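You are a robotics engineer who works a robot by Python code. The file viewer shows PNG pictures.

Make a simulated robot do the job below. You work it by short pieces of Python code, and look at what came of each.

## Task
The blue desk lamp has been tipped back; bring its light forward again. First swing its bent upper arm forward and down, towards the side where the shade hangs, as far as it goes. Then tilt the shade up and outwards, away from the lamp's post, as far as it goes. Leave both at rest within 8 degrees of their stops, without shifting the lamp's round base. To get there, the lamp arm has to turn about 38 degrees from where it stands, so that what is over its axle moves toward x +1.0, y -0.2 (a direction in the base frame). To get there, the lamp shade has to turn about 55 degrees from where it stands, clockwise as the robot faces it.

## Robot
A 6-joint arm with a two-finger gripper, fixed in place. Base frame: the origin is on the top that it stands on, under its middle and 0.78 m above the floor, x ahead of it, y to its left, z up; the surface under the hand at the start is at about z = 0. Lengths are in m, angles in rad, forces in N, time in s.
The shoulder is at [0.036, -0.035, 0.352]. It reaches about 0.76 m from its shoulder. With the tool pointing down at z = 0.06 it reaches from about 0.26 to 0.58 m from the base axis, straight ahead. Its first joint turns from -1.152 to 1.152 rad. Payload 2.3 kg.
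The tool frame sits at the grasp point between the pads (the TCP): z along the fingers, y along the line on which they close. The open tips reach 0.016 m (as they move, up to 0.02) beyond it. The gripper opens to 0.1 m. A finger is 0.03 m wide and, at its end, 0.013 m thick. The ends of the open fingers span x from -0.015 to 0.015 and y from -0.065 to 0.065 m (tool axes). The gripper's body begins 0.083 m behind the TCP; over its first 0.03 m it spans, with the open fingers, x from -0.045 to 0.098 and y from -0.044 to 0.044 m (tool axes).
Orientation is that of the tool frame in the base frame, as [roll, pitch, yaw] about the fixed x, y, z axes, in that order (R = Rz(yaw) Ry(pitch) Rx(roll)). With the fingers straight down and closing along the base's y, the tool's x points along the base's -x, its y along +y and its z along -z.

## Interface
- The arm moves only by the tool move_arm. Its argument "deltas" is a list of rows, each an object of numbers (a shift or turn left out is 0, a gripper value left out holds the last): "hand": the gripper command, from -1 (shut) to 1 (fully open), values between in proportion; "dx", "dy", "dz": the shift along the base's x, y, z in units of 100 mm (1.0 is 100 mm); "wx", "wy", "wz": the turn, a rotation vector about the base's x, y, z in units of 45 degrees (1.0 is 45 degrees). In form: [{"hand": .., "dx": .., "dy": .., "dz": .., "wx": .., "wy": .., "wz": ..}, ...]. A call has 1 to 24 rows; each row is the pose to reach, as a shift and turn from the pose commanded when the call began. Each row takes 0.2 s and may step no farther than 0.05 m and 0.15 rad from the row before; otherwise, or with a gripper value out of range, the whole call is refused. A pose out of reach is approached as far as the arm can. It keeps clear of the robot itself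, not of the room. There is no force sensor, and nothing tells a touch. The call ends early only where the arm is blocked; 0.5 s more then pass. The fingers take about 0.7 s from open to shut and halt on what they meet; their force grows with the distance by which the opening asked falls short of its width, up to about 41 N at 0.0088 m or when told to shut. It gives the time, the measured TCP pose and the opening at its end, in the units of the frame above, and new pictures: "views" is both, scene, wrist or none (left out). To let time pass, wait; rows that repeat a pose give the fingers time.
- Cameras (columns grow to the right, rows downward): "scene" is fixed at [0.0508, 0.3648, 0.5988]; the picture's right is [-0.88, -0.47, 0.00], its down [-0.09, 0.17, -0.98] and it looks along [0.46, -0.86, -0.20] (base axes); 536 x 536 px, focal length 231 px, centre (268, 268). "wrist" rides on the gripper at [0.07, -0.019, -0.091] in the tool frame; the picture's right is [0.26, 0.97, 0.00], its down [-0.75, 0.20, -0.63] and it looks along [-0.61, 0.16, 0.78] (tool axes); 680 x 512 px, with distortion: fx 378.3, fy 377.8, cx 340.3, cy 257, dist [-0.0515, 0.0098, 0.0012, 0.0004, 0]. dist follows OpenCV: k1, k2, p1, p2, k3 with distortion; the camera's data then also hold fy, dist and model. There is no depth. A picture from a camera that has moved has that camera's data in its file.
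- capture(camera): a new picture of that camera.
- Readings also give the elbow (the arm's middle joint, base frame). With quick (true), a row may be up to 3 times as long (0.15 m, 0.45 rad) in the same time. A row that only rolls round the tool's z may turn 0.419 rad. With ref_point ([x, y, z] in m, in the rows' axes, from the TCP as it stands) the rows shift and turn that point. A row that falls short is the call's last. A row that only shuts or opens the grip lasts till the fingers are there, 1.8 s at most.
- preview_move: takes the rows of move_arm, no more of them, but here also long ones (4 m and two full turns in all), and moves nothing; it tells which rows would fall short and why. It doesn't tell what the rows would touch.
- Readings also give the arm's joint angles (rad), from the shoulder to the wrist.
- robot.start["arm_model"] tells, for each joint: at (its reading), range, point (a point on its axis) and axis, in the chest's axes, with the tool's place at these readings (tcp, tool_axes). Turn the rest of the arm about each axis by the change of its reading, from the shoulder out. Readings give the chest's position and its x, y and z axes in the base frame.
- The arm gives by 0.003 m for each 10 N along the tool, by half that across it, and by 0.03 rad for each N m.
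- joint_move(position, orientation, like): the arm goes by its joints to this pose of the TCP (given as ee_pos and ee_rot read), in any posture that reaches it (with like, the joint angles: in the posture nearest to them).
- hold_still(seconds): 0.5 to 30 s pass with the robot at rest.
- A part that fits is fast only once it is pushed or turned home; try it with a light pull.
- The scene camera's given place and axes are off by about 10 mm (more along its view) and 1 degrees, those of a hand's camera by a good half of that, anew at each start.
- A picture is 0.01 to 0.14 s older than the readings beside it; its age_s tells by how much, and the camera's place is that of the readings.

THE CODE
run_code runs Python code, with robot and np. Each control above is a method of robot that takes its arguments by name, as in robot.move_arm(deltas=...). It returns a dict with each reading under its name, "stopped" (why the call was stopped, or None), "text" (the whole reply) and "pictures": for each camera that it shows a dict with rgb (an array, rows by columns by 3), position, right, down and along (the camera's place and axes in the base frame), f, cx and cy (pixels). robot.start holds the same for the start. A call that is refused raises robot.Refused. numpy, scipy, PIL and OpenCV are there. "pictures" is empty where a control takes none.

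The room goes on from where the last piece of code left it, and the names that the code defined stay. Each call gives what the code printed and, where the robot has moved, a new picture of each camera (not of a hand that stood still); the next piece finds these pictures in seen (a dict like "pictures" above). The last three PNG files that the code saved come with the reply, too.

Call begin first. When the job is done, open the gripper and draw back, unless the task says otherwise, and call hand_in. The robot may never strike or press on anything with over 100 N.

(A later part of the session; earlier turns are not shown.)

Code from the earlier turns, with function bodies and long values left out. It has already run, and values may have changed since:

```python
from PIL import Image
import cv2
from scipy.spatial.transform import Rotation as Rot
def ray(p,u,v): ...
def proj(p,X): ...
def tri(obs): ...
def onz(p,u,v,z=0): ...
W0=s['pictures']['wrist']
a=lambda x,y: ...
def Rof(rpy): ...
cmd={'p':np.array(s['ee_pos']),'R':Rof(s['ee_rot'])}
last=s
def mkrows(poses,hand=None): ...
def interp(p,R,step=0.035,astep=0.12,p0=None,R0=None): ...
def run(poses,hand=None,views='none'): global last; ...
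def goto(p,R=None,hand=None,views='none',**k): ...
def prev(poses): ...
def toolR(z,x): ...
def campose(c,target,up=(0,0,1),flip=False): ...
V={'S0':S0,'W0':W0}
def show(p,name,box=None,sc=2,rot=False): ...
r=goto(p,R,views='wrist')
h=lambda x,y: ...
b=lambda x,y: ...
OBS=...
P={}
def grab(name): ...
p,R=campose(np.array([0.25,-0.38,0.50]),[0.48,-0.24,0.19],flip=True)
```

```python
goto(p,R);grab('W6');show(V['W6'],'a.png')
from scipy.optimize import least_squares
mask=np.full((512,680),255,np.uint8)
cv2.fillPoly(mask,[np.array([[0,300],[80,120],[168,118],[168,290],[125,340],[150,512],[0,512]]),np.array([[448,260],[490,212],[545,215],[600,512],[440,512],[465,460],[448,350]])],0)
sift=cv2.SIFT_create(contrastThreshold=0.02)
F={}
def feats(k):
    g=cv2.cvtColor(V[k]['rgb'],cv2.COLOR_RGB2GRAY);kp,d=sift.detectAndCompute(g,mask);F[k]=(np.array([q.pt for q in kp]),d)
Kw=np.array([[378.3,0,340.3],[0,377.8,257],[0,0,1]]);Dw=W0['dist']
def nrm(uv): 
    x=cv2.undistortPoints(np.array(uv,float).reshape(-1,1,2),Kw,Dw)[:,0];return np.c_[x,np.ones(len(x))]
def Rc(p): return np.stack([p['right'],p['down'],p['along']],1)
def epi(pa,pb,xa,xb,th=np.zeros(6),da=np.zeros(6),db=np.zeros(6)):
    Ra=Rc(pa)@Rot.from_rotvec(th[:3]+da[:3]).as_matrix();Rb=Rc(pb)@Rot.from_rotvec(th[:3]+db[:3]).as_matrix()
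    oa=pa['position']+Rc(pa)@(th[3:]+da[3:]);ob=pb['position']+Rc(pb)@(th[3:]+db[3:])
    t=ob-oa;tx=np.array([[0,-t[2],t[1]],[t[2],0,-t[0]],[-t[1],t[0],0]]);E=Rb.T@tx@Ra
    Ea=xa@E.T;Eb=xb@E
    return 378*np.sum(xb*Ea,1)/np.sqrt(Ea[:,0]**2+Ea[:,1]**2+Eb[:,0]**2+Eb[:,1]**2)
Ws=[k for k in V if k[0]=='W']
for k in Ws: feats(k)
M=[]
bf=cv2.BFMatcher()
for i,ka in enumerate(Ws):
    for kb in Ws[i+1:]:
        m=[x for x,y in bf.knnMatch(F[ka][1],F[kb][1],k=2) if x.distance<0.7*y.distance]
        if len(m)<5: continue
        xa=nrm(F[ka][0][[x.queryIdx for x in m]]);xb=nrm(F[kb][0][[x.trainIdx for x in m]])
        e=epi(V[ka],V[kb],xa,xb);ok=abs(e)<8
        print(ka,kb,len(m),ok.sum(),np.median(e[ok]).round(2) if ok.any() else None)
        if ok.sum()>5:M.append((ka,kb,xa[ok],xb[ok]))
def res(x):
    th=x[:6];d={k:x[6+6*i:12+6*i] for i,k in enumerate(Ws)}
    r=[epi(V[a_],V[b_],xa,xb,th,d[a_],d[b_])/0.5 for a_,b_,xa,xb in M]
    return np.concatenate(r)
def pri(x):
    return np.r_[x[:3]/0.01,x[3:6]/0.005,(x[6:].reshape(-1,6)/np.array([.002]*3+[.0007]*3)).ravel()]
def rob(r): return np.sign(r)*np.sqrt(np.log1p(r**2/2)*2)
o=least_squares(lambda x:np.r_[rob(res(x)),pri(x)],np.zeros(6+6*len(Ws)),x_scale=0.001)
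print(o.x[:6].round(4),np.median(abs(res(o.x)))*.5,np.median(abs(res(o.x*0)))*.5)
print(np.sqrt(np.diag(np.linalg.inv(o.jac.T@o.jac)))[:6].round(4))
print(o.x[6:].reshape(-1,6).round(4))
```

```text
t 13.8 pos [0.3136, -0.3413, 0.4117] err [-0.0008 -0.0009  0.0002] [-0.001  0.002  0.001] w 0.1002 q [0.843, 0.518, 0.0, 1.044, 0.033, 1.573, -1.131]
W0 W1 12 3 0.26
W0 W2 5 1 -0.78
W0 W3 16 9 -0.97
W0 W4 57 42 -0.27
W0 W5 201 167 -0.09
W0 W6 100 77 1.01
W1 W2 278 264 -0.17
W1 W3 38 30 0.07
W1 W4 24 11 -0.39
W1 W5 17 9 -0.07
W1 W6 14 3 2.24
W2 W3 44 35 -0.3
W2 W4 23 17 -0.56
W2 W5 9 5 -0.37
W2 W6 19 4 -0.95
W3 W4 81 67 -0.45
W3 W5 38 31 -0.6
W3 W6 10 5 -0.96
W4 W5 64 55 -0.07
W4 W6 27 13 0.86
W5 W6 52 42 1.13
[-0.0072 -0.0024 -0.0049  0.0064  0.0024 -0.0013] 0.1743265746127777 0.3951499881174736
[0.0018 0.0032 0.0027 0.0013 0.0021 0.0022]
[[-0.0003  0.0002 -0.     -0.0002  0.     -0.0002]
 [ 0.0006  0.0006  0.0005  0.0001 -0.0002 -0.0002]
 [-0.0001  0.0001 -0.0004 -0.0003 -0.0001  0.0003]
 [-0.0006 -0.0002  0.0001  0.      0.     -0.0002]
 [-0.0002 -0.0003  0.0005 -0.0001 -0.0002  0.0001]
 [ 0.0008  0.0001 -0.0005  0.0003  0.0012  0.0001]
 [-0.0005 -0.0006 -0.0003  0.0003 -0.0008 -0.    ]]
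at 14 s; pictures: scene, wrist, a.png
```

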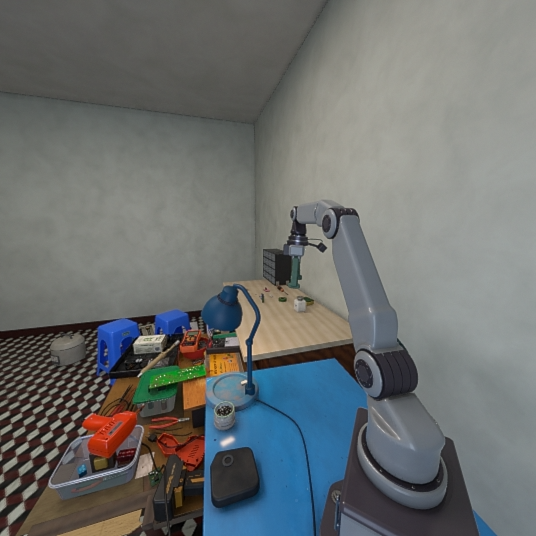

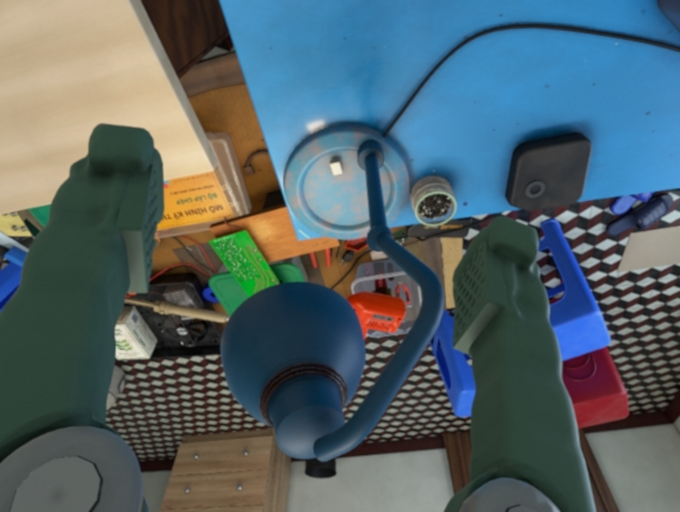

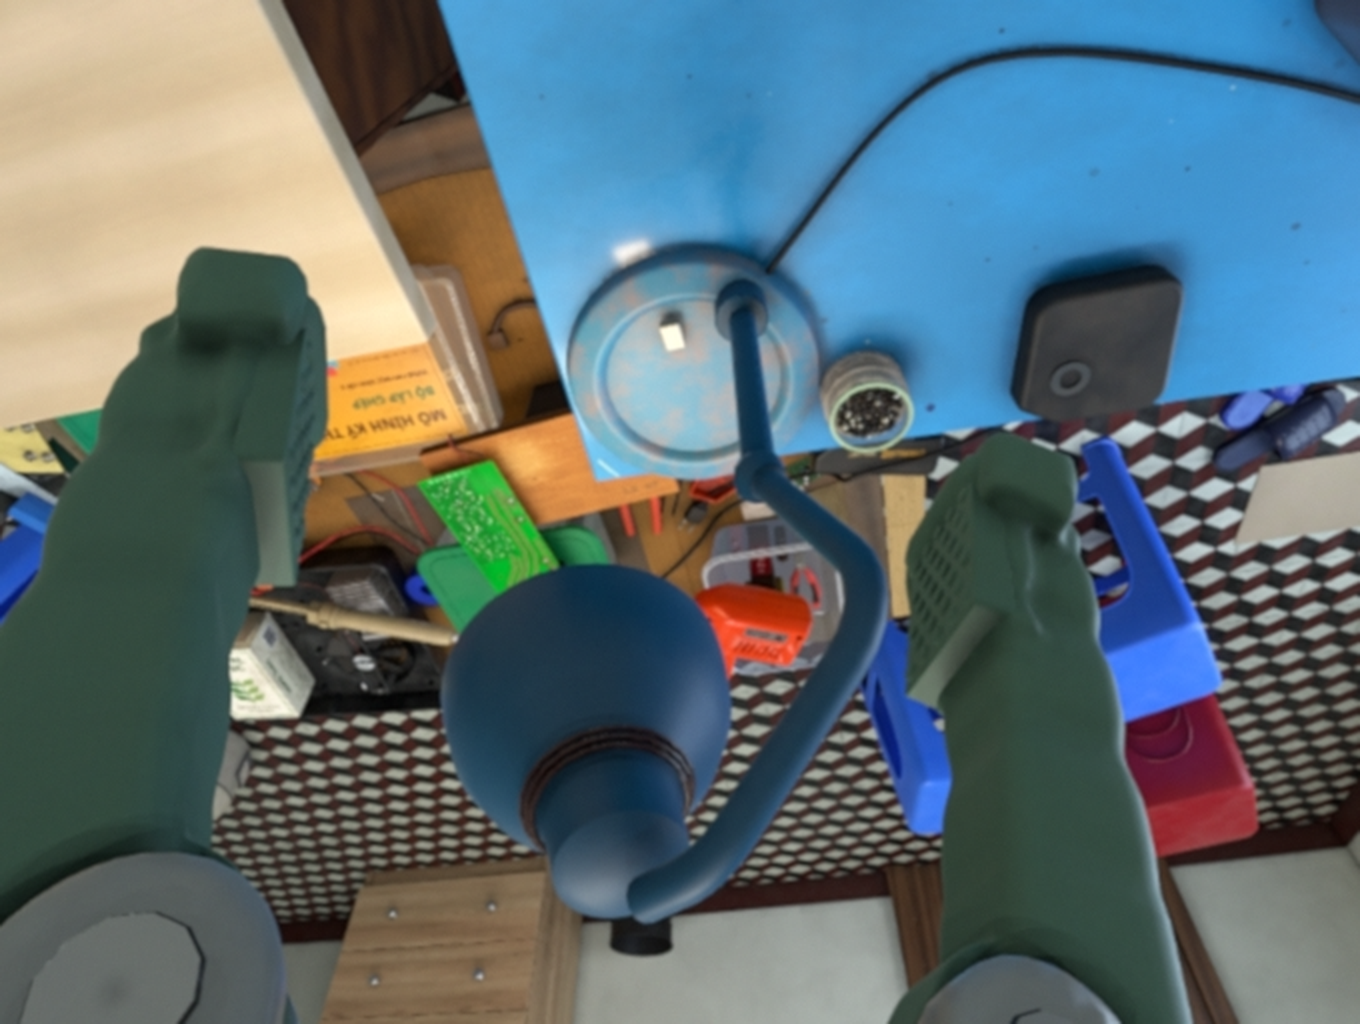

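```python
OBS['knuckle'].update(W4=h(617,482),W5=h(692,466),W6=h(758,477))
OBS['switch'].update(W6=h(672,336),W5=h(658,357))
OBS['collar'].update(W4=h(635,287),W5=h(691,299),W6=h(741,315))
OBS['tcorner'].update(W4=h(817,441),W6=h(599,480))
OBS['wcorner'].update(W5=h(497,484),W6=h(428,341))
OBS['tcorner2'].update(W4=h(84,383))
del OBS['tip']['W0']
OBS['tip'].update(W4=h(695,984),W6=h(640,899))
def corr(p,th,d=np.zeros(6)):
    q=dict(p);R=Rc(p)@Rot.from_rotvec(th[:3]+d[:3]).as_matrix()
    q['position']=p['position']+Rc(p)@(th[3:]+d[3:]);q['right'],q['down'],q['along']=R.T
    return q
def res2(x):
    C={k:corr(V[k],x[:6],x[6+6*i:12+6*i]) for i,k in enumerate(Ws)}
    r=[]
    for n,ob in OBS.items():
        X,_=tri([(C[k],*uv) for k,uv in ob.items()])
        for k,uv in ob.items(): r+=list((proj(C[k],X)[0]-uv)/0.8)
        if n.startswith('tcorner'): r.append(X[2]/0.004)
    return np.array(r)
o2=least_squares(lambda x:np.r_[rob(res(x)),rob(res2(x)),pri(x)],o.x,x_scale=0.001)
TH=o2.x[:6];print(TH.round(4),np.sqrt(np.diag(np.linalg.inv(o2.jac.T@o2.jac)))[:6].round(4))
C={k:corr(V[k],TH,o2.x[6+6*i:12+6*i]) for i,k in enumerate(Ws)}
for n,ob in OBS.items():
    P[n],e=tri([(C[k],*uv) for k,uv in ob.items()]);print(n,P[n].round(4),e)
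```

```text
[-0.0074 -0.0019 -0.0054  0.0065  0.0037 -0.0014] [0.0017 0.0031 0.0025 0.0013 0.0016 0.002 ]
knuckle [ 0.4268 -0.223   0.2119] [0.0015, 0.0007, 0.0003, 0.0001, 0.0002, 0.0004, 0.0008]
tip [ 0.496  -0.2394  0.3941] [0.0008, 0.0007, 0.0011, 0.0003, 0.001]
switch [ 0.4706 -0.2506  0.0261] [0.0001, 0.0004, 0.0003, 0.0001, 0.0004, 0.0008]
collar [ 0.4261 -0.2228  0.0416] [0.0003, 0.0008, 0.0017, 0.0004, 0.0002, 0.001, 0.0005]
tcorner [ 6.325e-01 -2.265e-01  5.000e-04] [0.0004, 0.0004, 0.0001, 0.0002, 0.0005]
wcorner [ 0.5687 -0.3971  0.0183] [0.0009, 0.0005, 0.0008, 0.0011, 0.0012]
tcorner2 [ 0.2157 -0.6067 -0.0023] [0.0016, 0.001, 0.0005, 0.0007]
at 14 s; pictures: none, as the robot has not moved
```

```python
K0=np.array([0.4266,-0.223,0.2119]);psi=np.radians(-13.3)
def basis(psi): return np.array([np.cos(psi),np.sin(psi),0]),np.array([-np.sin(psi),np.cos(psi),0]),np.array([0,0,1.])
U,N,Z=basis(psi)
def L(u,z,n=0): return K0+u*U+z*Z+n*N
def rect(p,name=None,u0=-0.1,u1=0.3,z0=-0.1,z1=0.25,sc=3000,n=0):
    us=np.arange(u0,u1,1/sc);zs=np.arange(z1,z0,-1/sc)
    uu,zz=np.meshgrid(us,zs);X=K0+uu[...,None]*U+zz[...,None]*Z+n*N
    Xc=(X-p['position'])@Rc(p);x=Xc[...,0]/Xc[...,2];y=Xc[...,1]/Xc[...,2]
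    if 'dist' in p:
        k1,k2,p1_,p2_,k3=p['dist'];r2=x*x+y*y;f=1+k1*r2+k2*r2*r2
        x,y=x*f+2*p1_*x*y+p2_*(r2+2*x*x),y*f+p1_*(r2+2*y*y)+2*p2_*x*y
    im=cv2.remap(p['rgb'],(p['cx']+p['f']*x).astype('f4'),(p['cy']+p.get('fy',p['f'])*y).astype('f4'),cv2.INTER_CUBIC)
    ov=im.copy()
    for u in np.arange(np.ceil(u0/0.02-1e-6)*0.02,u1,0.02):
        c=int(round((u-u0)*sc));cv2.line(ov,(c,0),(c,im.shape[0]),(255,255,0),1);cv2.putText(im,'%d'%round(u*1000),(c+2,14),0,0.45,(255,0,0),1)
    for z in np.arange(np.ceil(z0/0.02-1e-6)*0.02,z1,0.02):
        c=int(round((z1-z)*sc));cv2.line(ov,(0,c),(im.shape[1],c),(255,255,0),1);cv2.putText(im,'%d'%round(z*1000),(2,c-2),0,0.45,(255,0,0),1)
    im=cv2.addWeighted(im,0.65,ov,0.35,0)
    if name: Image.fromarray(im).save(name)
    return im
for k,nm in zip(['W1','W2','W3'],'abc'): rect(C[k],nm+'.png',u1=0.22,z0=-0.04,z1=0.22,sc=4000)
```

```text
at 14 s; pictures: a.png, b.png, c.png
```

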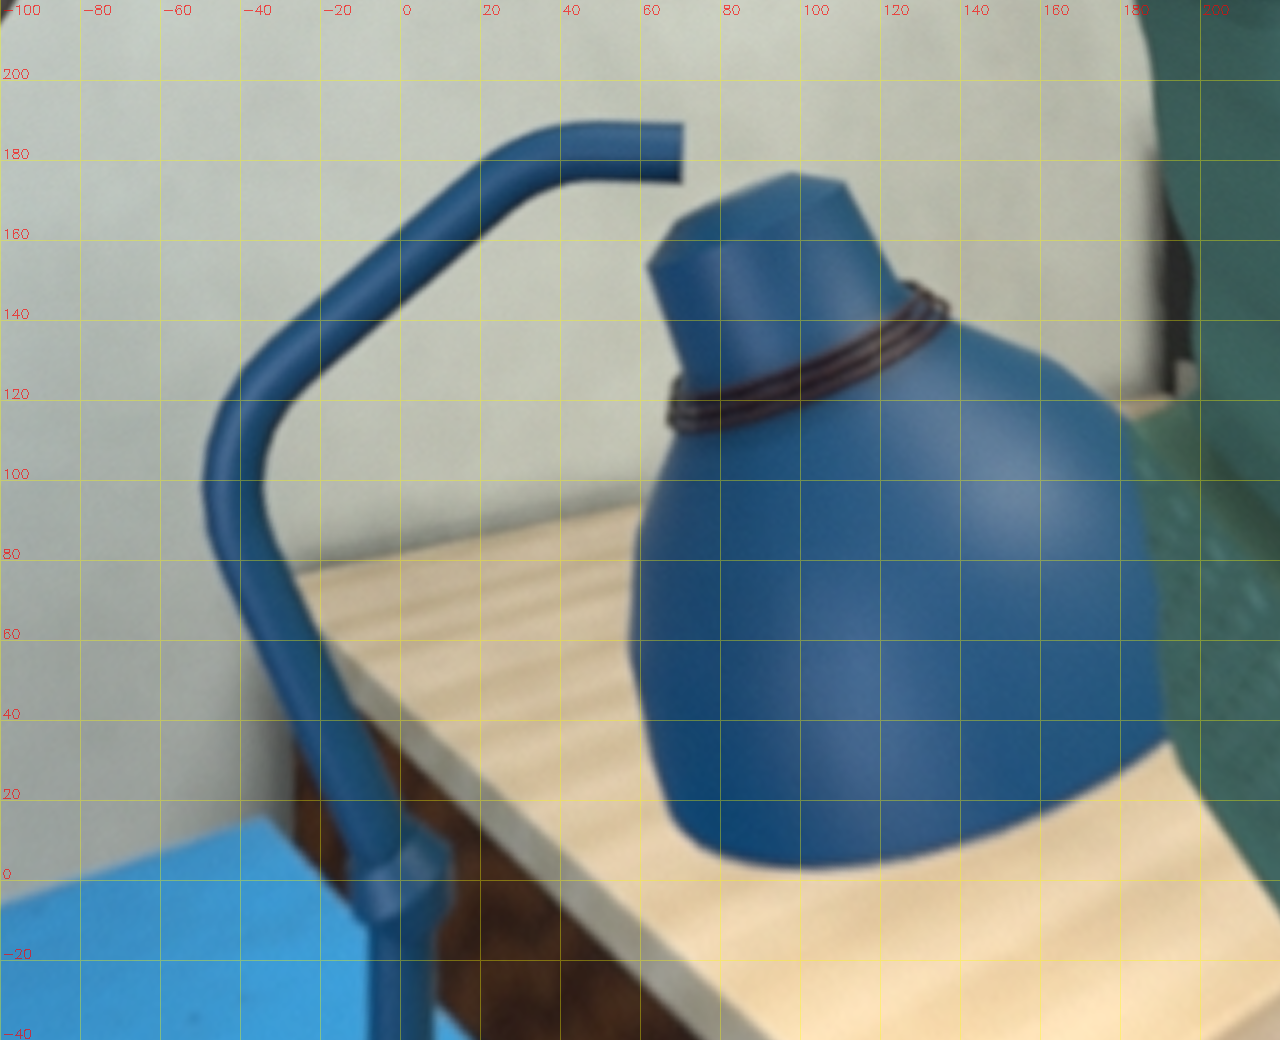

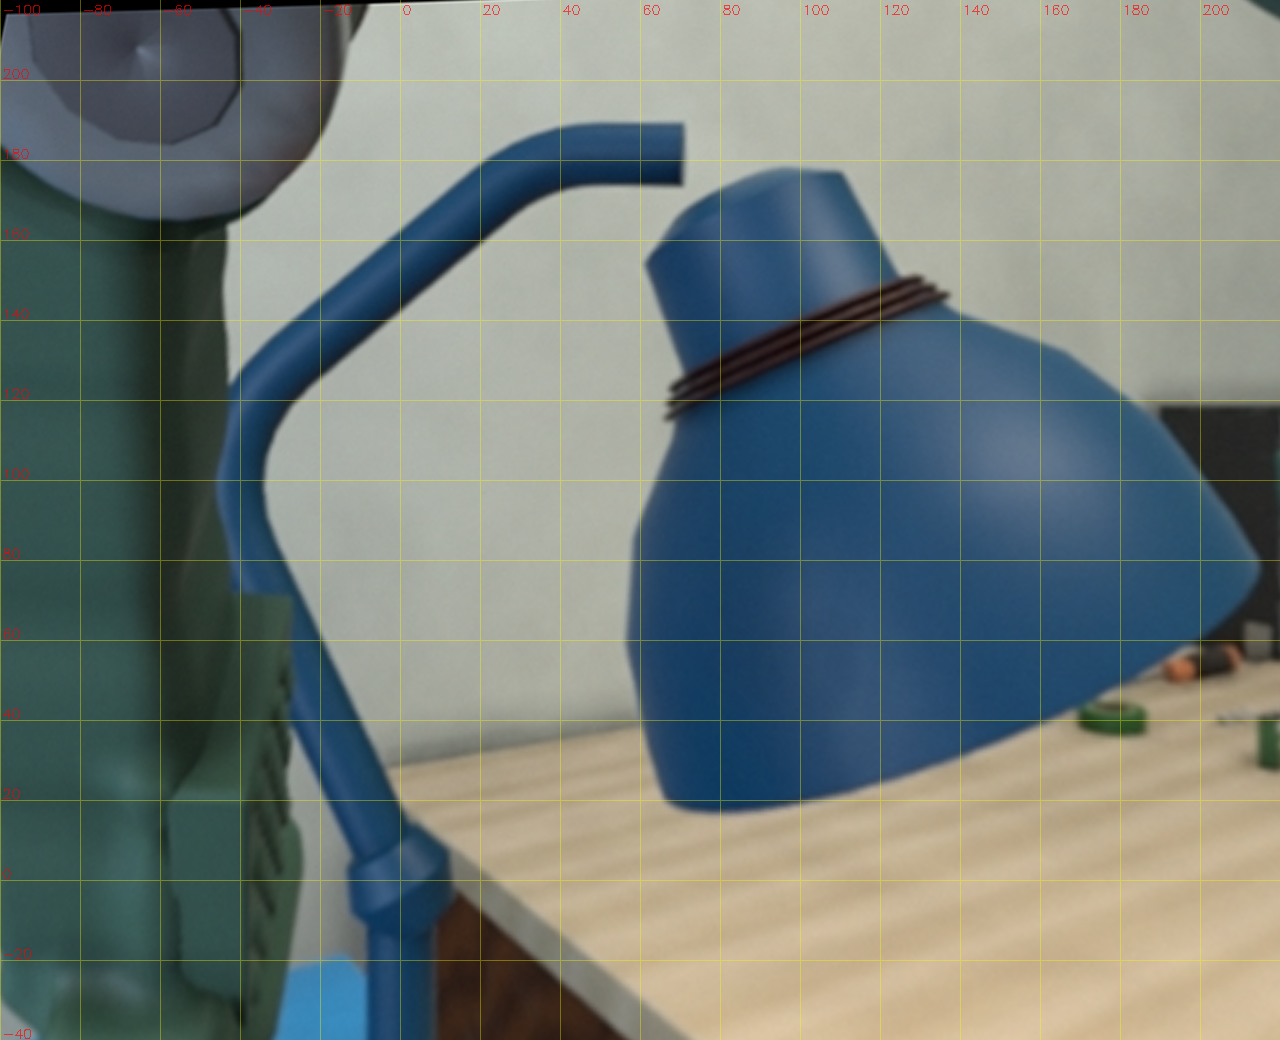

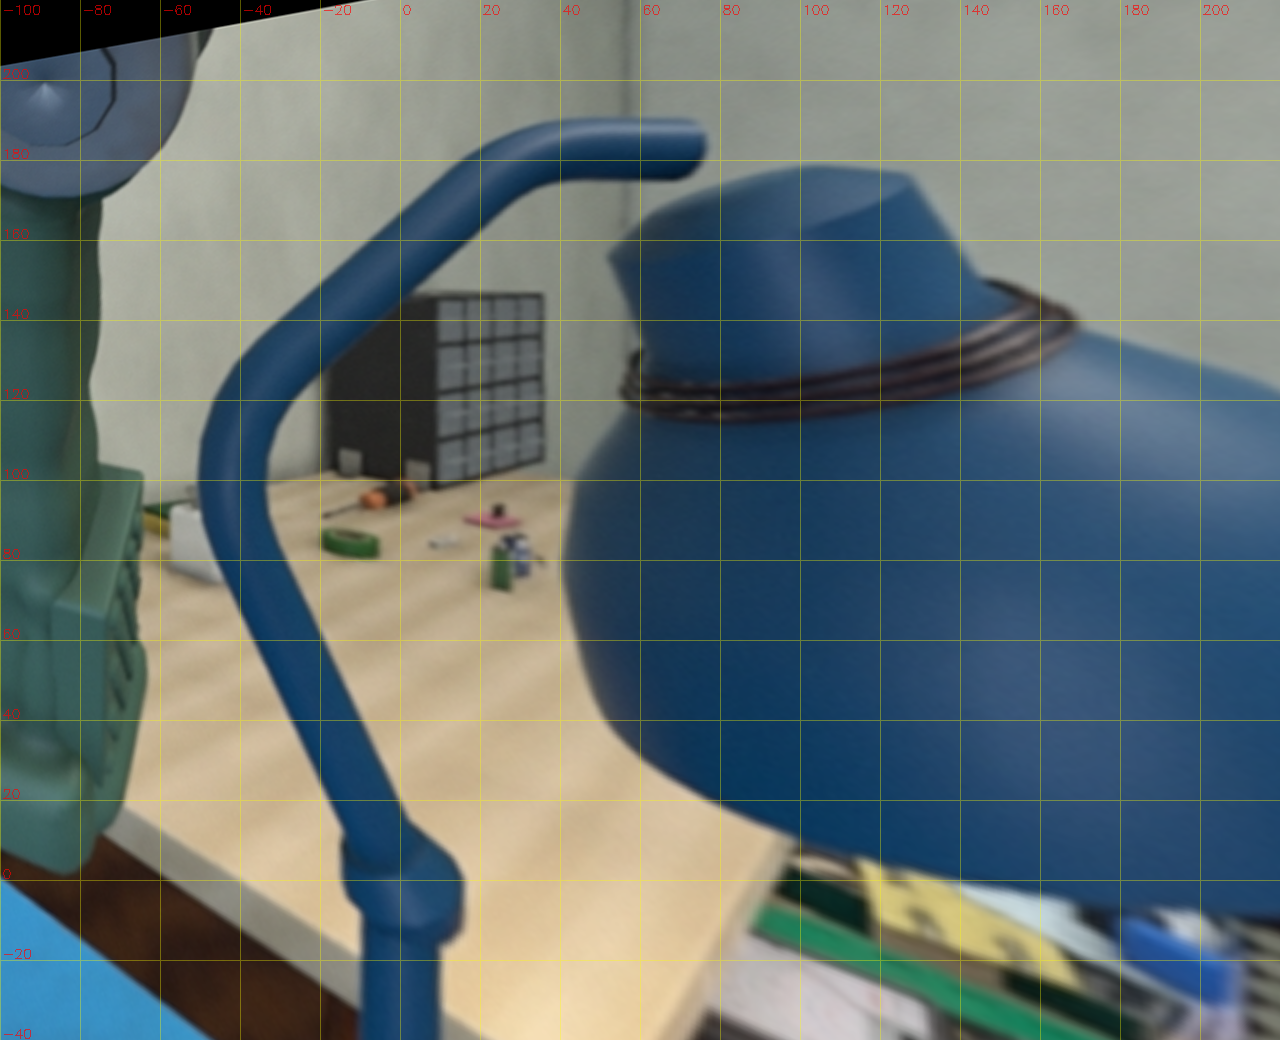

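```python
def rot2(v,deg):  # forward rotation in (u,z)
    a_=np.radians(deg);u,z=v;return np.array([u*np.cos(a_)+z*np.sin(a_),-u*np.sin(a_)+z*np.cos(a_)])
def vec(v): return v[0]*U+v[1]*Z
tdir=np.array([np.cos(np.radians(40.4)),np.sin(np.radians(40.4))]);ndir=np.array([tdir[1],-tdir[0]])
cpt=np.array([0.012,0.1637])
def pose1(deg,gap):
    q=rot2(cpt-ndir*(0.0075+0.019+gap),deg)
    return L(*q),toolR(vec(rot2(ndir,deg)),-vec(rot2(tdir,deg)))
prev([pose1(0,0.06),pose1(0,0)]+[pose1(d,0) for d in range(5,45,5)])
print(pose1(0,0.06)[0],pose1(0,0)[0],pose1(38,0)[0])
goto([0.33,-0.23,0.45])
r=goto(*pose1(0,0.05))
r=run([(cmd['p'],cmd['R'])],hand=-1)
grab('W7');show(V['W7'],'a.png')
```

```text
would fall short: row 9, 10 (row 9: the arm is stretched; short by 0.009 m and 0.052 rad; no clear posture reaches the last pose from here; it does with the tool turned by [-0.122, -0.506, 0.0] rad about the base axes)
[ 0.38371943 -0.21286346  0.44147306] [ 0.42156363 -0.22180945  0.39578077] [ 0.53280321 -0.24810538  0.35998618]
t 15.7 pos [0.3305, -0.2304, 0.4526] err [ 0.0005 -0.0004  0.0026] [-0.006  0.002 -0.002] w 0.1002 q [0.623, 0.278, 0.0, 1.257, 0.028, 1.592, -0.908]
t 17.6 pos [0.3895, -0.215, 0.4357] err [-0.0005 -0.0006  0.0018] [-0.001 -0.004 -0.007] w 0.1002 q [0.62, -0.007, 0.0, 1.899, 0.429, 0.621, -0.653]
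t 18.6 pos [0.3895, -0.2154, 0.4357] err [-0.0005 -0.001   0.0018] [-0.001 -0.004 -0.002] w 0.0 q [0.623, -0.005, 0.0, 1.897, 0.435, 0.625, -0.663]
at 19 s; pictures: scene, wrist, a.png
```

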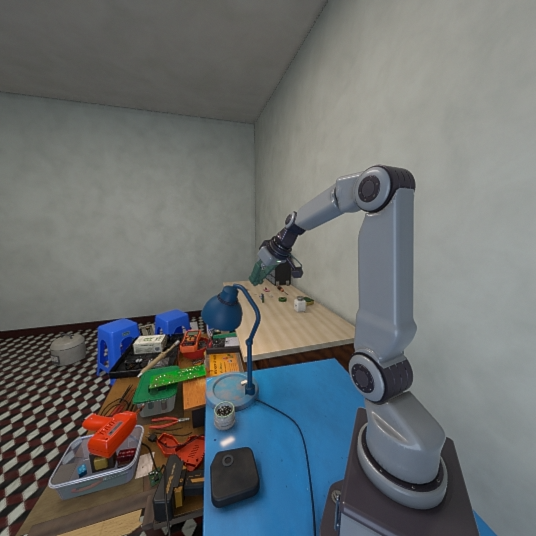

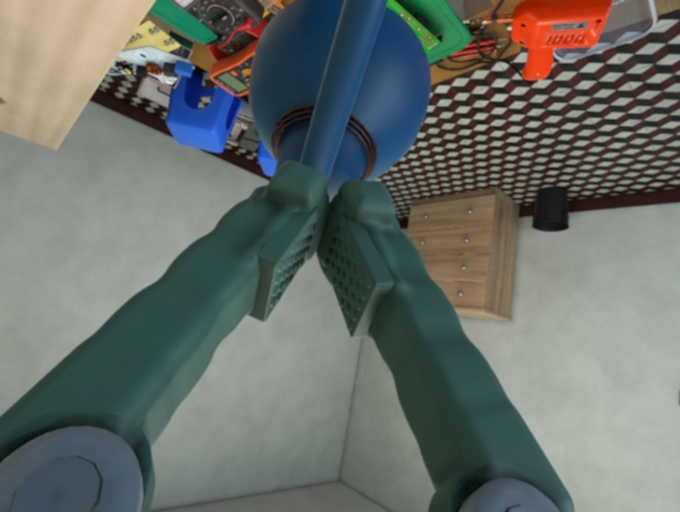

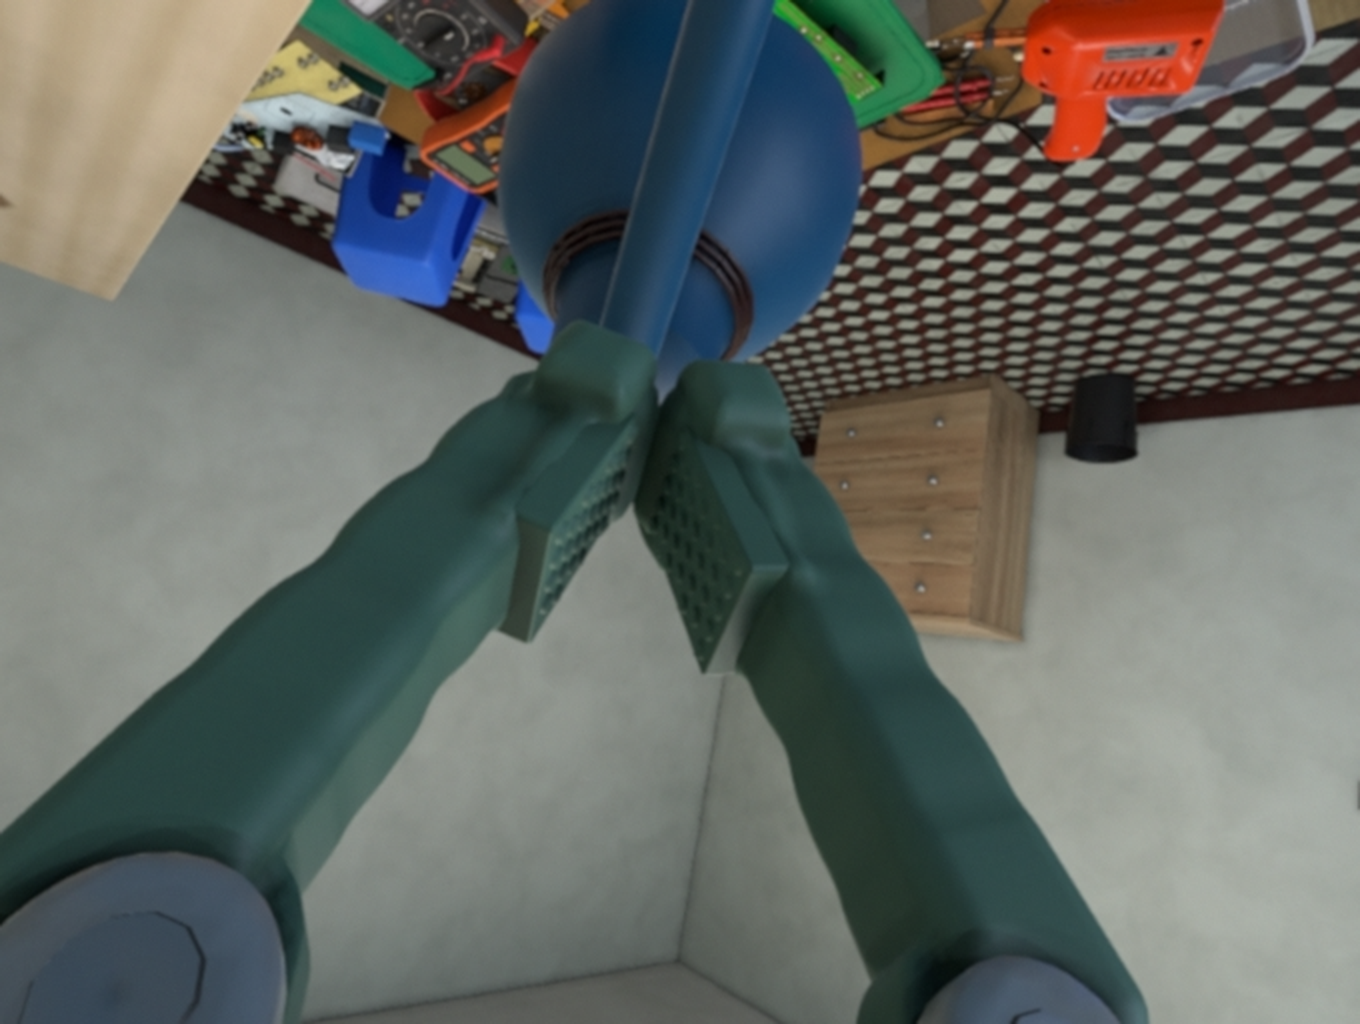

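```python
def toolpose(r): return np.array(r['ee_pos']),Rof(r['ee_rot'])
armline=np.array([(0,0),(-20,43),(-38.5,84),(-41.5,100),(-38,116),(-30,128),(-20,136.5),(20,170.5),(32,178.5),(45,182),(71,182)])/1000
def overlay(p,name,curves,sc=2,box=None):
    im=cv2.resize(p['rgb'],None,fx=sc,fy=sc,interpolation=cv2.INTER_CUBIC)
    for X,col in curves:
        X=np.array(X);Xc=(X-p['position'])@Rc(p);ok=(Xc[:,2]>0.02)&(np.hypot(Xc[:,0],Xc[:,1])<1.5*Xc[:,2])
        if not ok.any(): continue
        uv=(proj(p,X[ok])+.5)*sc-.5
        cv2.polylines(im,[np.round(uv*16).astype(np.int32)],False,col,1,cv2.LINE_AA,4)
        if len(uv)<4:
            for q in uv: cv2.circle(im,tuple(np.round(q).astype(int).tolist()),3,col,1)
    if box: im=im[box[1]*sc:box[3]*sc,box[0]*sc:box[2]*sc]
    Image.fromarray(im).save(name)
def armcur(deg): return [([L(*rot2(q,deg),n) for q in armline],(255,255,0)) for n in(-0.0075,0,0.0075)]
C['W7']=corr(V['W7'],TH)
tp,tR=toolpose(last)
overlay(C['W7'],'a.png',armcur(0)+[(tp+tR.apply([[-.015,0,z],[0,0,z],[.015,0,z]]),(255,0,0)) for z in(0,0.01,0.02)],sc=4,box=(200,0,460,340))
def pose1(deg,gap,tilt):
    # tilt: tool lean forward of straight down (deg)
    zt=np.array([np.sin(np.radians(tilt)),-np.cos(np.radians(tilt))]);xt=np.array([zt[1],-zt[0]])
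    n=rot2(ndir,deg);c=rot2(cpt,deg)-n*(0.0075+gap)
    rr=0.005
    tip=c-n*(rr+0.010*abs(xt@n))
    q=tip-zt*(0.019-rr)
    return L(*q),toolR(vec(zt),vec(xt))
for t in (8,12,16,20):
    print(t);prev([pose1(20,0,25),pose1(42,0,t)])
```

```text
8
would fall short: row 2 (row 2: the arm is stretched; short by 0.013 m and 0.052 rad; no clear posture reaches the last pose from here; it does with the tool turned by [-0.052, -0.262, 0.0] rad about the base axes)
12
would fall short: row 2 (row 2: the arm is stretched; short by 0.005 m and 0.017 rad; another posture of the arm reaches the last pose)
16
every row is in reach
20
every row is in reach
at 19 s; pictures: scene, wrist, a.png
```

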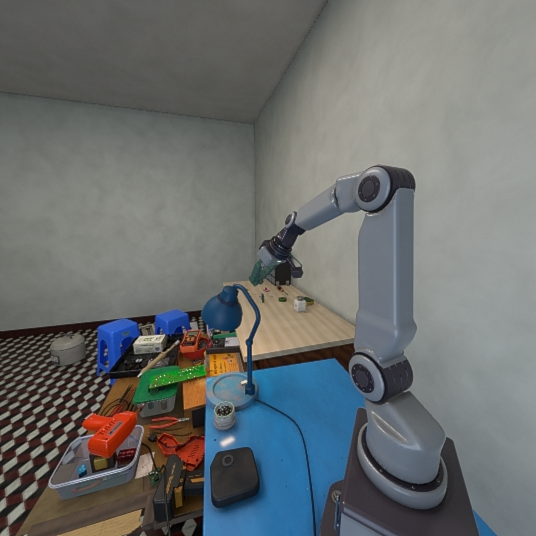

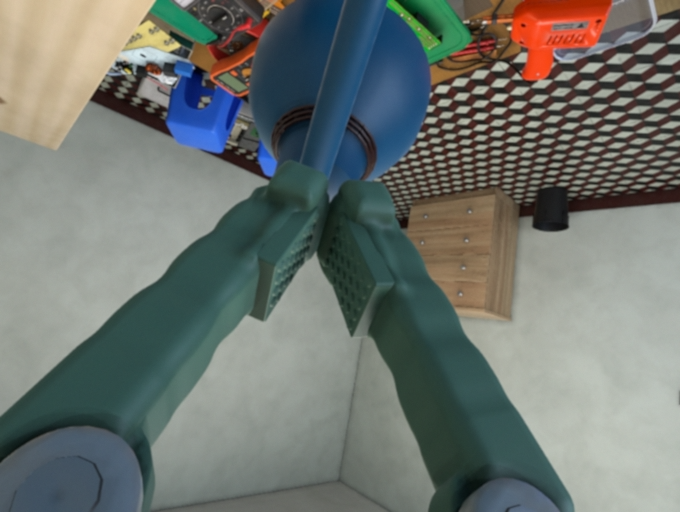

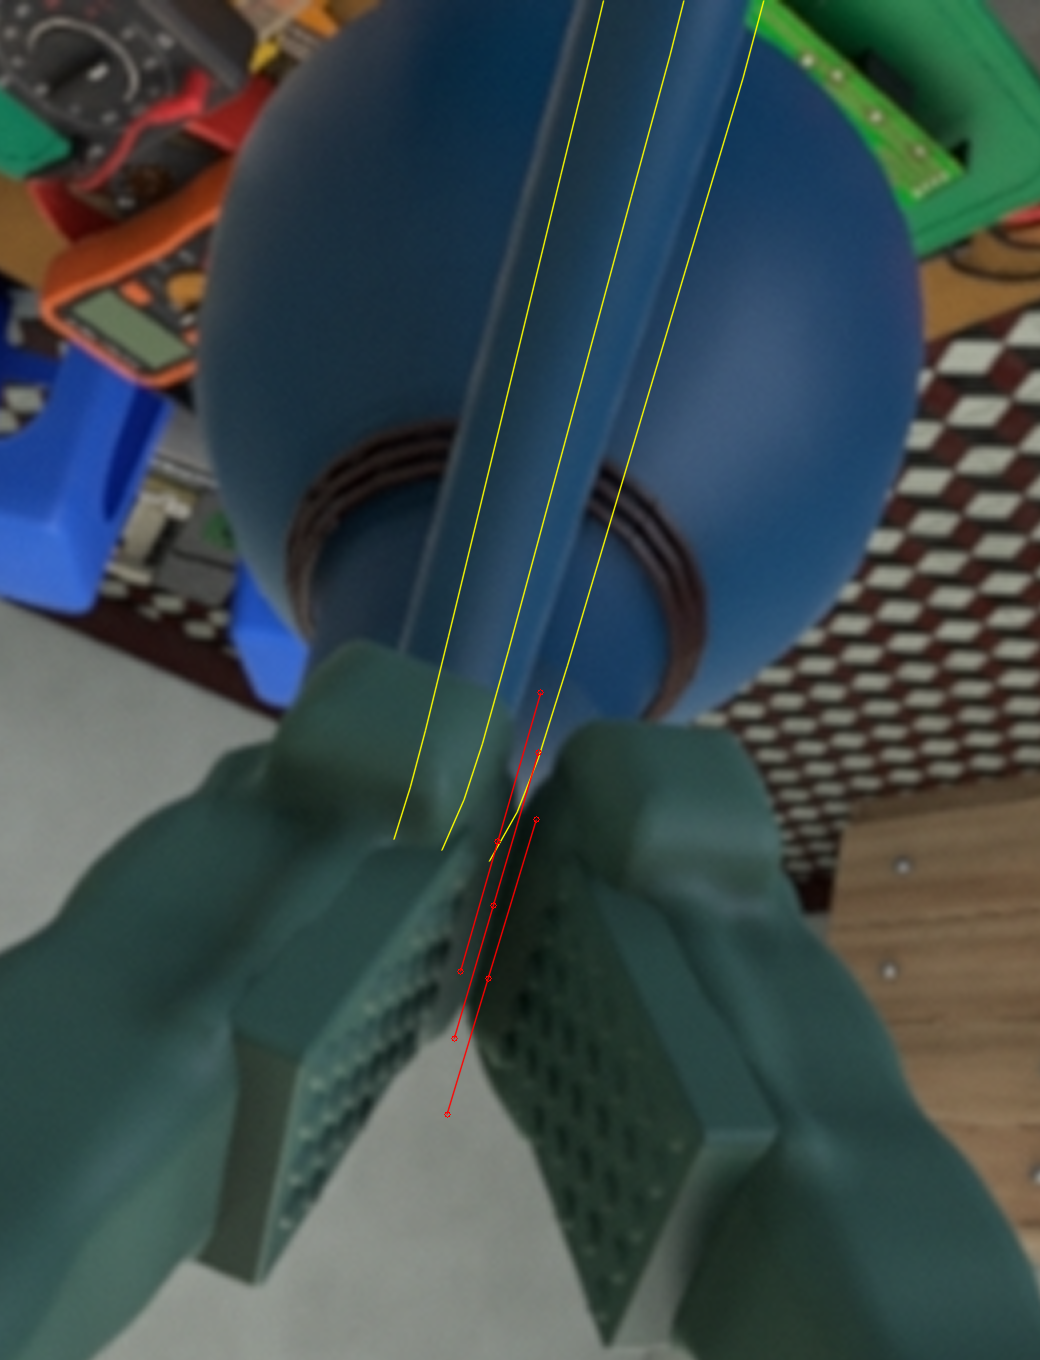

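```python
post=[([L(0,-0.17,n),L(0,-0.1,n),L(0,-0.05,n),L(0,0,n)],(255,255,0)) for n in(-0.008,0.008)]
overlay(C['W5'],'a.png',armcur(0)+post,sc=3,box=(240,100,460,512))
overlay(C['W0'],'b.png',armcur(0)+post,sc=4,box=(160,120,360,400))
overlay(C['W6'],'c.png',armcur(0)+post,sc=3,box=(200,100,480,500))
```

```text
at 19 s; pictures: a.png, b.png, c.png
```

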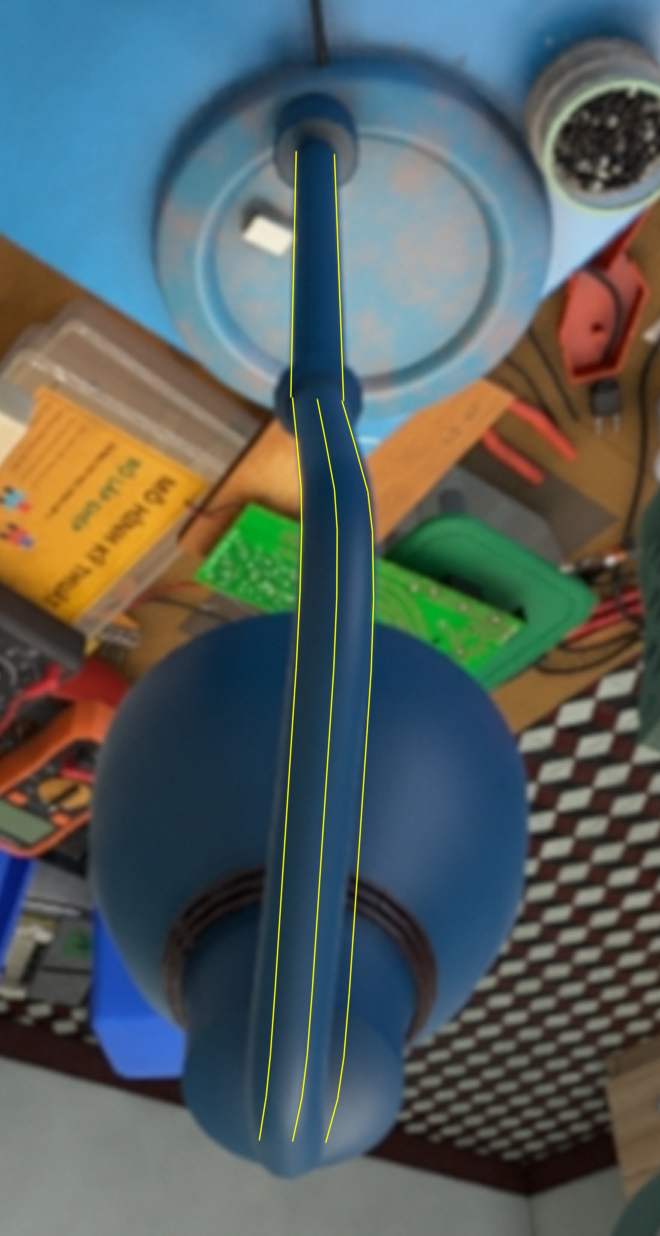

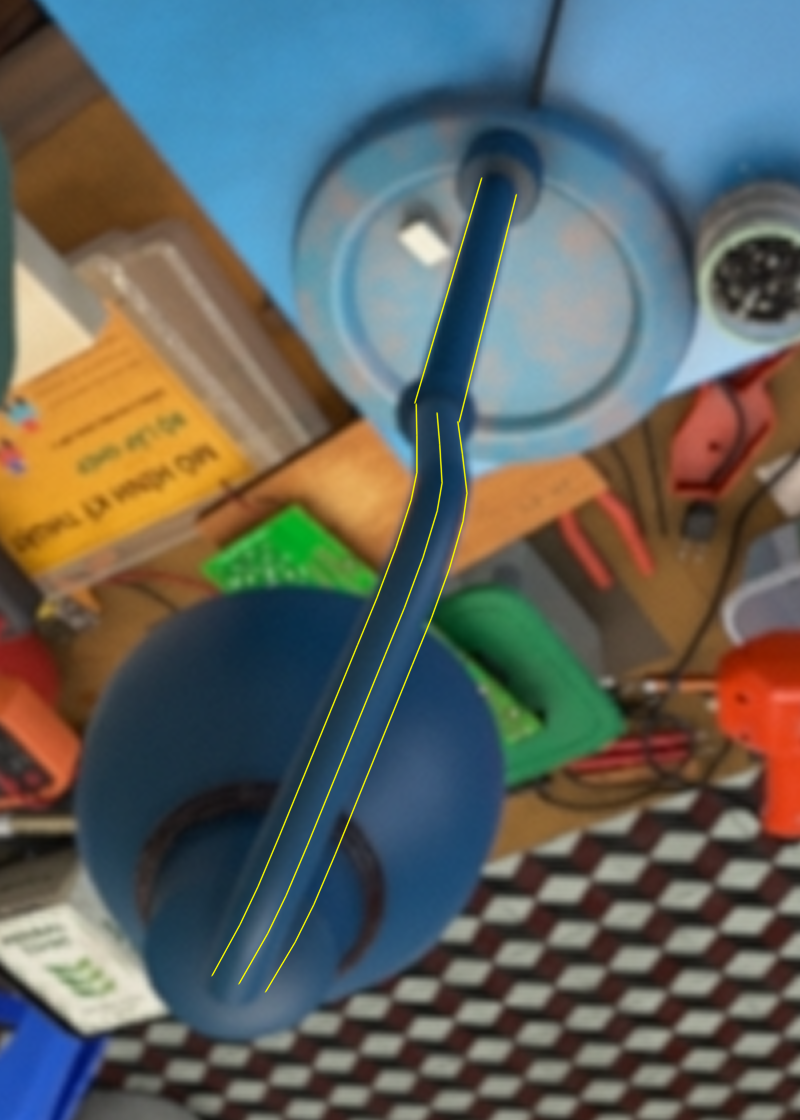

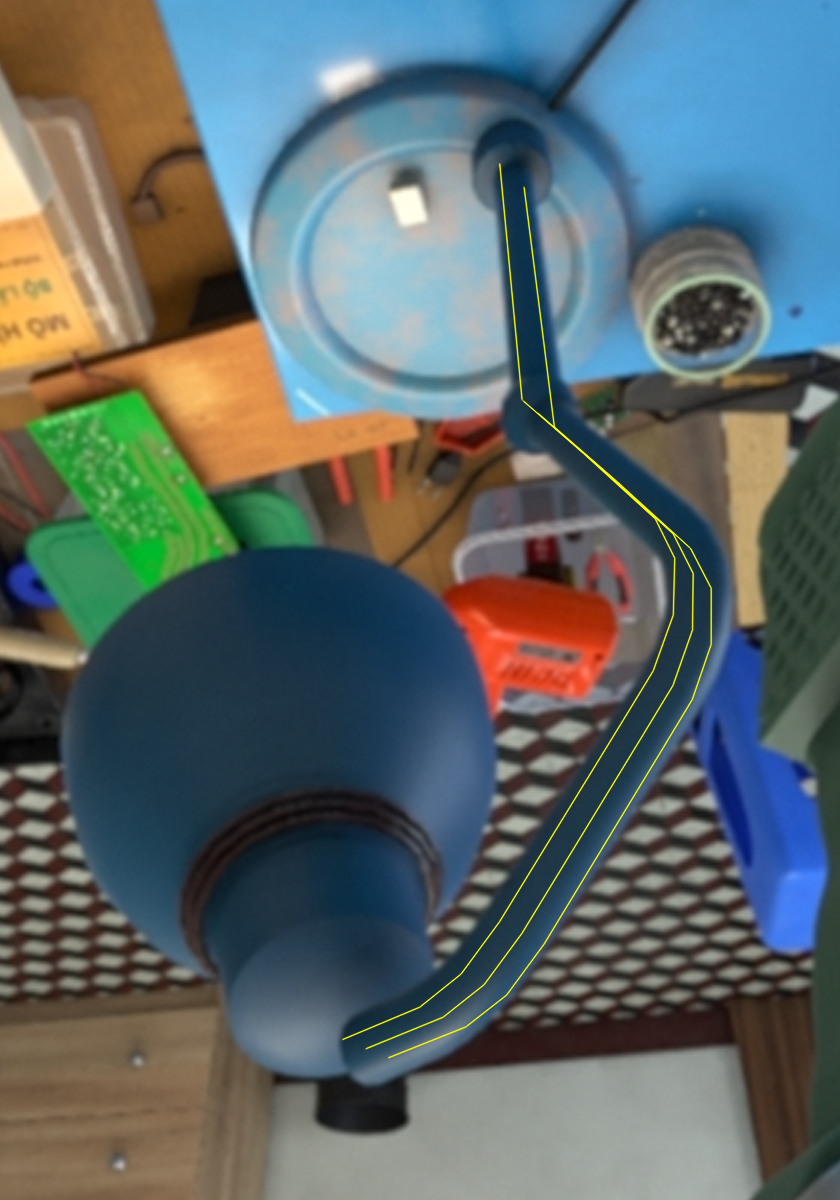

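```python
import time
from scipy.ndimage import map_coordinates,gaussian_filter
prof0=np.array([(0,27),(29,29),(40,36.5),(62.5,57.5),(86,70),(128,77.5)])/1000
def r2(v,deg): return rot2(v,deg)
# params: K(3), psi, armdeg, n_lean, A(u,z,n), shade tilt (in arm frame), radii(6), srim, rtube
par0=dict(kx=K0[0],ky=K0[1],kz=K0[2],psi=-13.3,arm=0.,lean=0.,au=0.0857,az=0.1655,an=0.,tilt=25.,rt=0.0075,srim=0.128,**{'r%d'%i:prof0[i,1] for i in range(6)})
def sil(par,p):
    U_,N_,Z_=basis(np.radians(par['psi']));Kk=np.array([par['kx'],par['ky'],par['kz']]);cam=p['position']
    W=lambda q,n=0:Kk+q[0]*U_+q[1]*Z_+n*N_
    pts=[];nr=[];tag=[]
    segs=[((0,-0.155),(0,-0.02),0,0.008,'post')]+[(armline[i],armline[i+1],1,par['rt'],'arm') for i in range(len(armline)-1)]
    for a0,a1,mv,rad,tg in segs:
        a0=np.array(a0);a1=np.array(a1);k=max(1,int(np.linalg.norm(a1-a0)/0.006))
        for t in (np.arange(k)+.5)/k:
            q=a0+(a1-a0)*t
            if mv and np.linalg.norm(q)<0.02: continue
            dg=par['arm']*mv;X=W(r2(q,dg),par['lean']*q[1]*mv);T=W(r2(a1,dg))-W(r2(a0,dg));m=np.cross(T,X-cam);m/=np.linalg.norm(m)
            for sg in(1,-1): pts.append(X+sg*rad*m);nr.append(sg*m);tag.append(tg)
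    A=W(r2(np.array([par['au'],par['az']]),par['arm']),par['an']);t=np.radians(par['tilt']-par['arm'])
    ax=np.sin(t)*U_-np.cos(t)*Z_;e1=np.cos(t)*U_+np.sin(t)*Z_;e2=N_
    pr=prof0.copy();pr[:,1]=[par['r%d'%i] for i in range(6)];pr[-1,0]=par['srim']
    c=cam-A;ca=c@ax;cr=np.hypot(c@e1,c@e2);ph0=np.arctan2(c@e2,c@e1)
    for i in(0,2,3,4):
        sl=(pr[i+1,1]-pr[i,1])/(pr[i+1,0]-pr[i,0])
        for t in np.linspace(.15,.85,6):
            s_,rho=pr[i]+(pr[i+1]-pr[i])*t
            cs=(rho+sl*(ca-s_))/cr
            for sg in(1,-1):
                ph=ph0+sg*np.arccos(np.clip(cs,-1,1));e=np.cos(ph)*e1+np.sin(ph)*e2
                n=e-sl*ax;pts.append(A+s_*ax+rho*e);nr.append(n/np.linalg.norm(n));tag.append('shade' if abs(cs)<0.97 else 'no')
    for ph in np.linspace(0,2*np.pi,60,endpoint=False):
        e=np.cos(ph)*e1+np.sin(ph)*e2;X=A+pr[-1,0]*ax+pr[-1,1]*e;T=np.cross(ax,e);m=np.cross(T,X-cam);m/=np.linalg.norm(m)
        front=(e-sl*ax)@(cam-X)>0; below=ca>pr[-1,0]
        if m@(ax if not below else e)<0:m=-m
        pts.append(X);nr.append(m);tag.append('rim' if front!=below else 'no')
    return np.array(pts),np.array(nr),np.array(tag)
def edges(par,p,rng=4,msk=mask):
    X,n,tag=sil(par,p);uv=proj(p,X);d=proj(p,X+n*0.001)-uv;d/=np.linalg.norm(d,axis=1)[:,None]
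    img=gaussian_filter(p['rgb'].astype(float),(0.6,0.6,0));ts=np.arange(-rng-1,rng+1.01,0.25)
    S=uv[:,None]+ts[None,:,None]*d[:,None]
    col=np.stack([map_coordinates(img[...,c],[S[...,1],S[...,0]],order=1) for c in range(3)],-1)
    g=(col[:,8:,0]-col[:,:-8,0])+0.5*(col[:,8:,1]-col[:,:-8,1]);j=g.argmax(1);tt=ts[4:-4][j]
    inn=col[np.arange(len(j)),np.maximum(j-3,0)]
    ok=(tag!='no')&(g.max(1)>25)&(abs(tt)<rng-.3)&(uv[:,0]>8)&(uv[:,0]<672)&(uv[:,1]>8)&(uv[:,1]<504)&(inn[:,2]>inn[:,0]+15)&(inn[:,2]>inn[:,1]+8)
    ii=np.clip(uv.round().astype(int),0,[679,511]);ok&=msk[ii[:,1],ii[:,0]]>0
    return ok,uv+tt[:,None]*d,d
def fit(par,views,free,rngs=(6,4,2.5),msk=mask):
    par=dict(par);sc=np.array([1. if k in('psi','arm','tilt') else 0.003 for k in free])
    for rng in rngs:
        E=[edges(par,p,rng,msk) for p in views];x0=np.array([par[k] for k in free])
        def f(x):
            q=dict(par,**dict(zip(free,x0+x*sc)));r=[]
            for p,(ok,e,d) in zip(views,E): r.append(np.sum((proj(p,sil(q,p)[0])-e)*d,1)[ok])
            return np.r_[np.concatenate(r),x*0.05]
        o=least_squares(f,np.zeros(len(free)),loss='cauchy',f_scale=0.6,max_nfev=10)
        par.update(zip(free,x0+o.x*sc))
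    print('n',[int(e[0].sum()) for e in E],'med',np.median(abs(o.fun)).round(2),{k:round(float(par[k]),4) for k in free})
    return par
def drawfit(par,p,name,sc=2):
    im=cv2.resize(p['rgb'],None,fx=sc,fy=sc,interpolation=cv2.INTER_CUBIC);X,n,tag=sil(par,p)
    for q in (proj(p,X[tag!='no'])+.5)*sc-.5:
        if abs(q).max()<5000: cv2.circle(im,(int(round(q[0])),int(round(q[1]))),2,(255,255,0),-1)
    Image.fromarray(im).save(name)
t0=time.time()
par=fit(par0,[C[k] for k in Ws],list(par0));print(time.time()-t0)
drawfit(par,C['W5'],'a.png');drawfit(par,C['W7'],'b.png');drawfit(par,C['W3'],'c.png')
```

```text
n [79, 152, 134, 139, 129, 73, 88] med 0.29 {'kx': 0.4266, 'ky': -0.2228, 'kz': 0.2119, 'psi': -15.4084, 'arm': -0.2203, 'lean': -0.0199, 'au': 0.0856, 'az': 0.164, 'an': 0.0054, 'tilt': 25.5056, 'rt': 0.0077, 'srim': 0.1138, 'r0': 0.0267, 'r1': 0.029, 'r2': 0.0363, 'r3': 0.0601, 'r4': 0.0721, 'r5': 0.0794}
55.43791604042053
at 19 s; pictures: a.png, b.png, c.png
```

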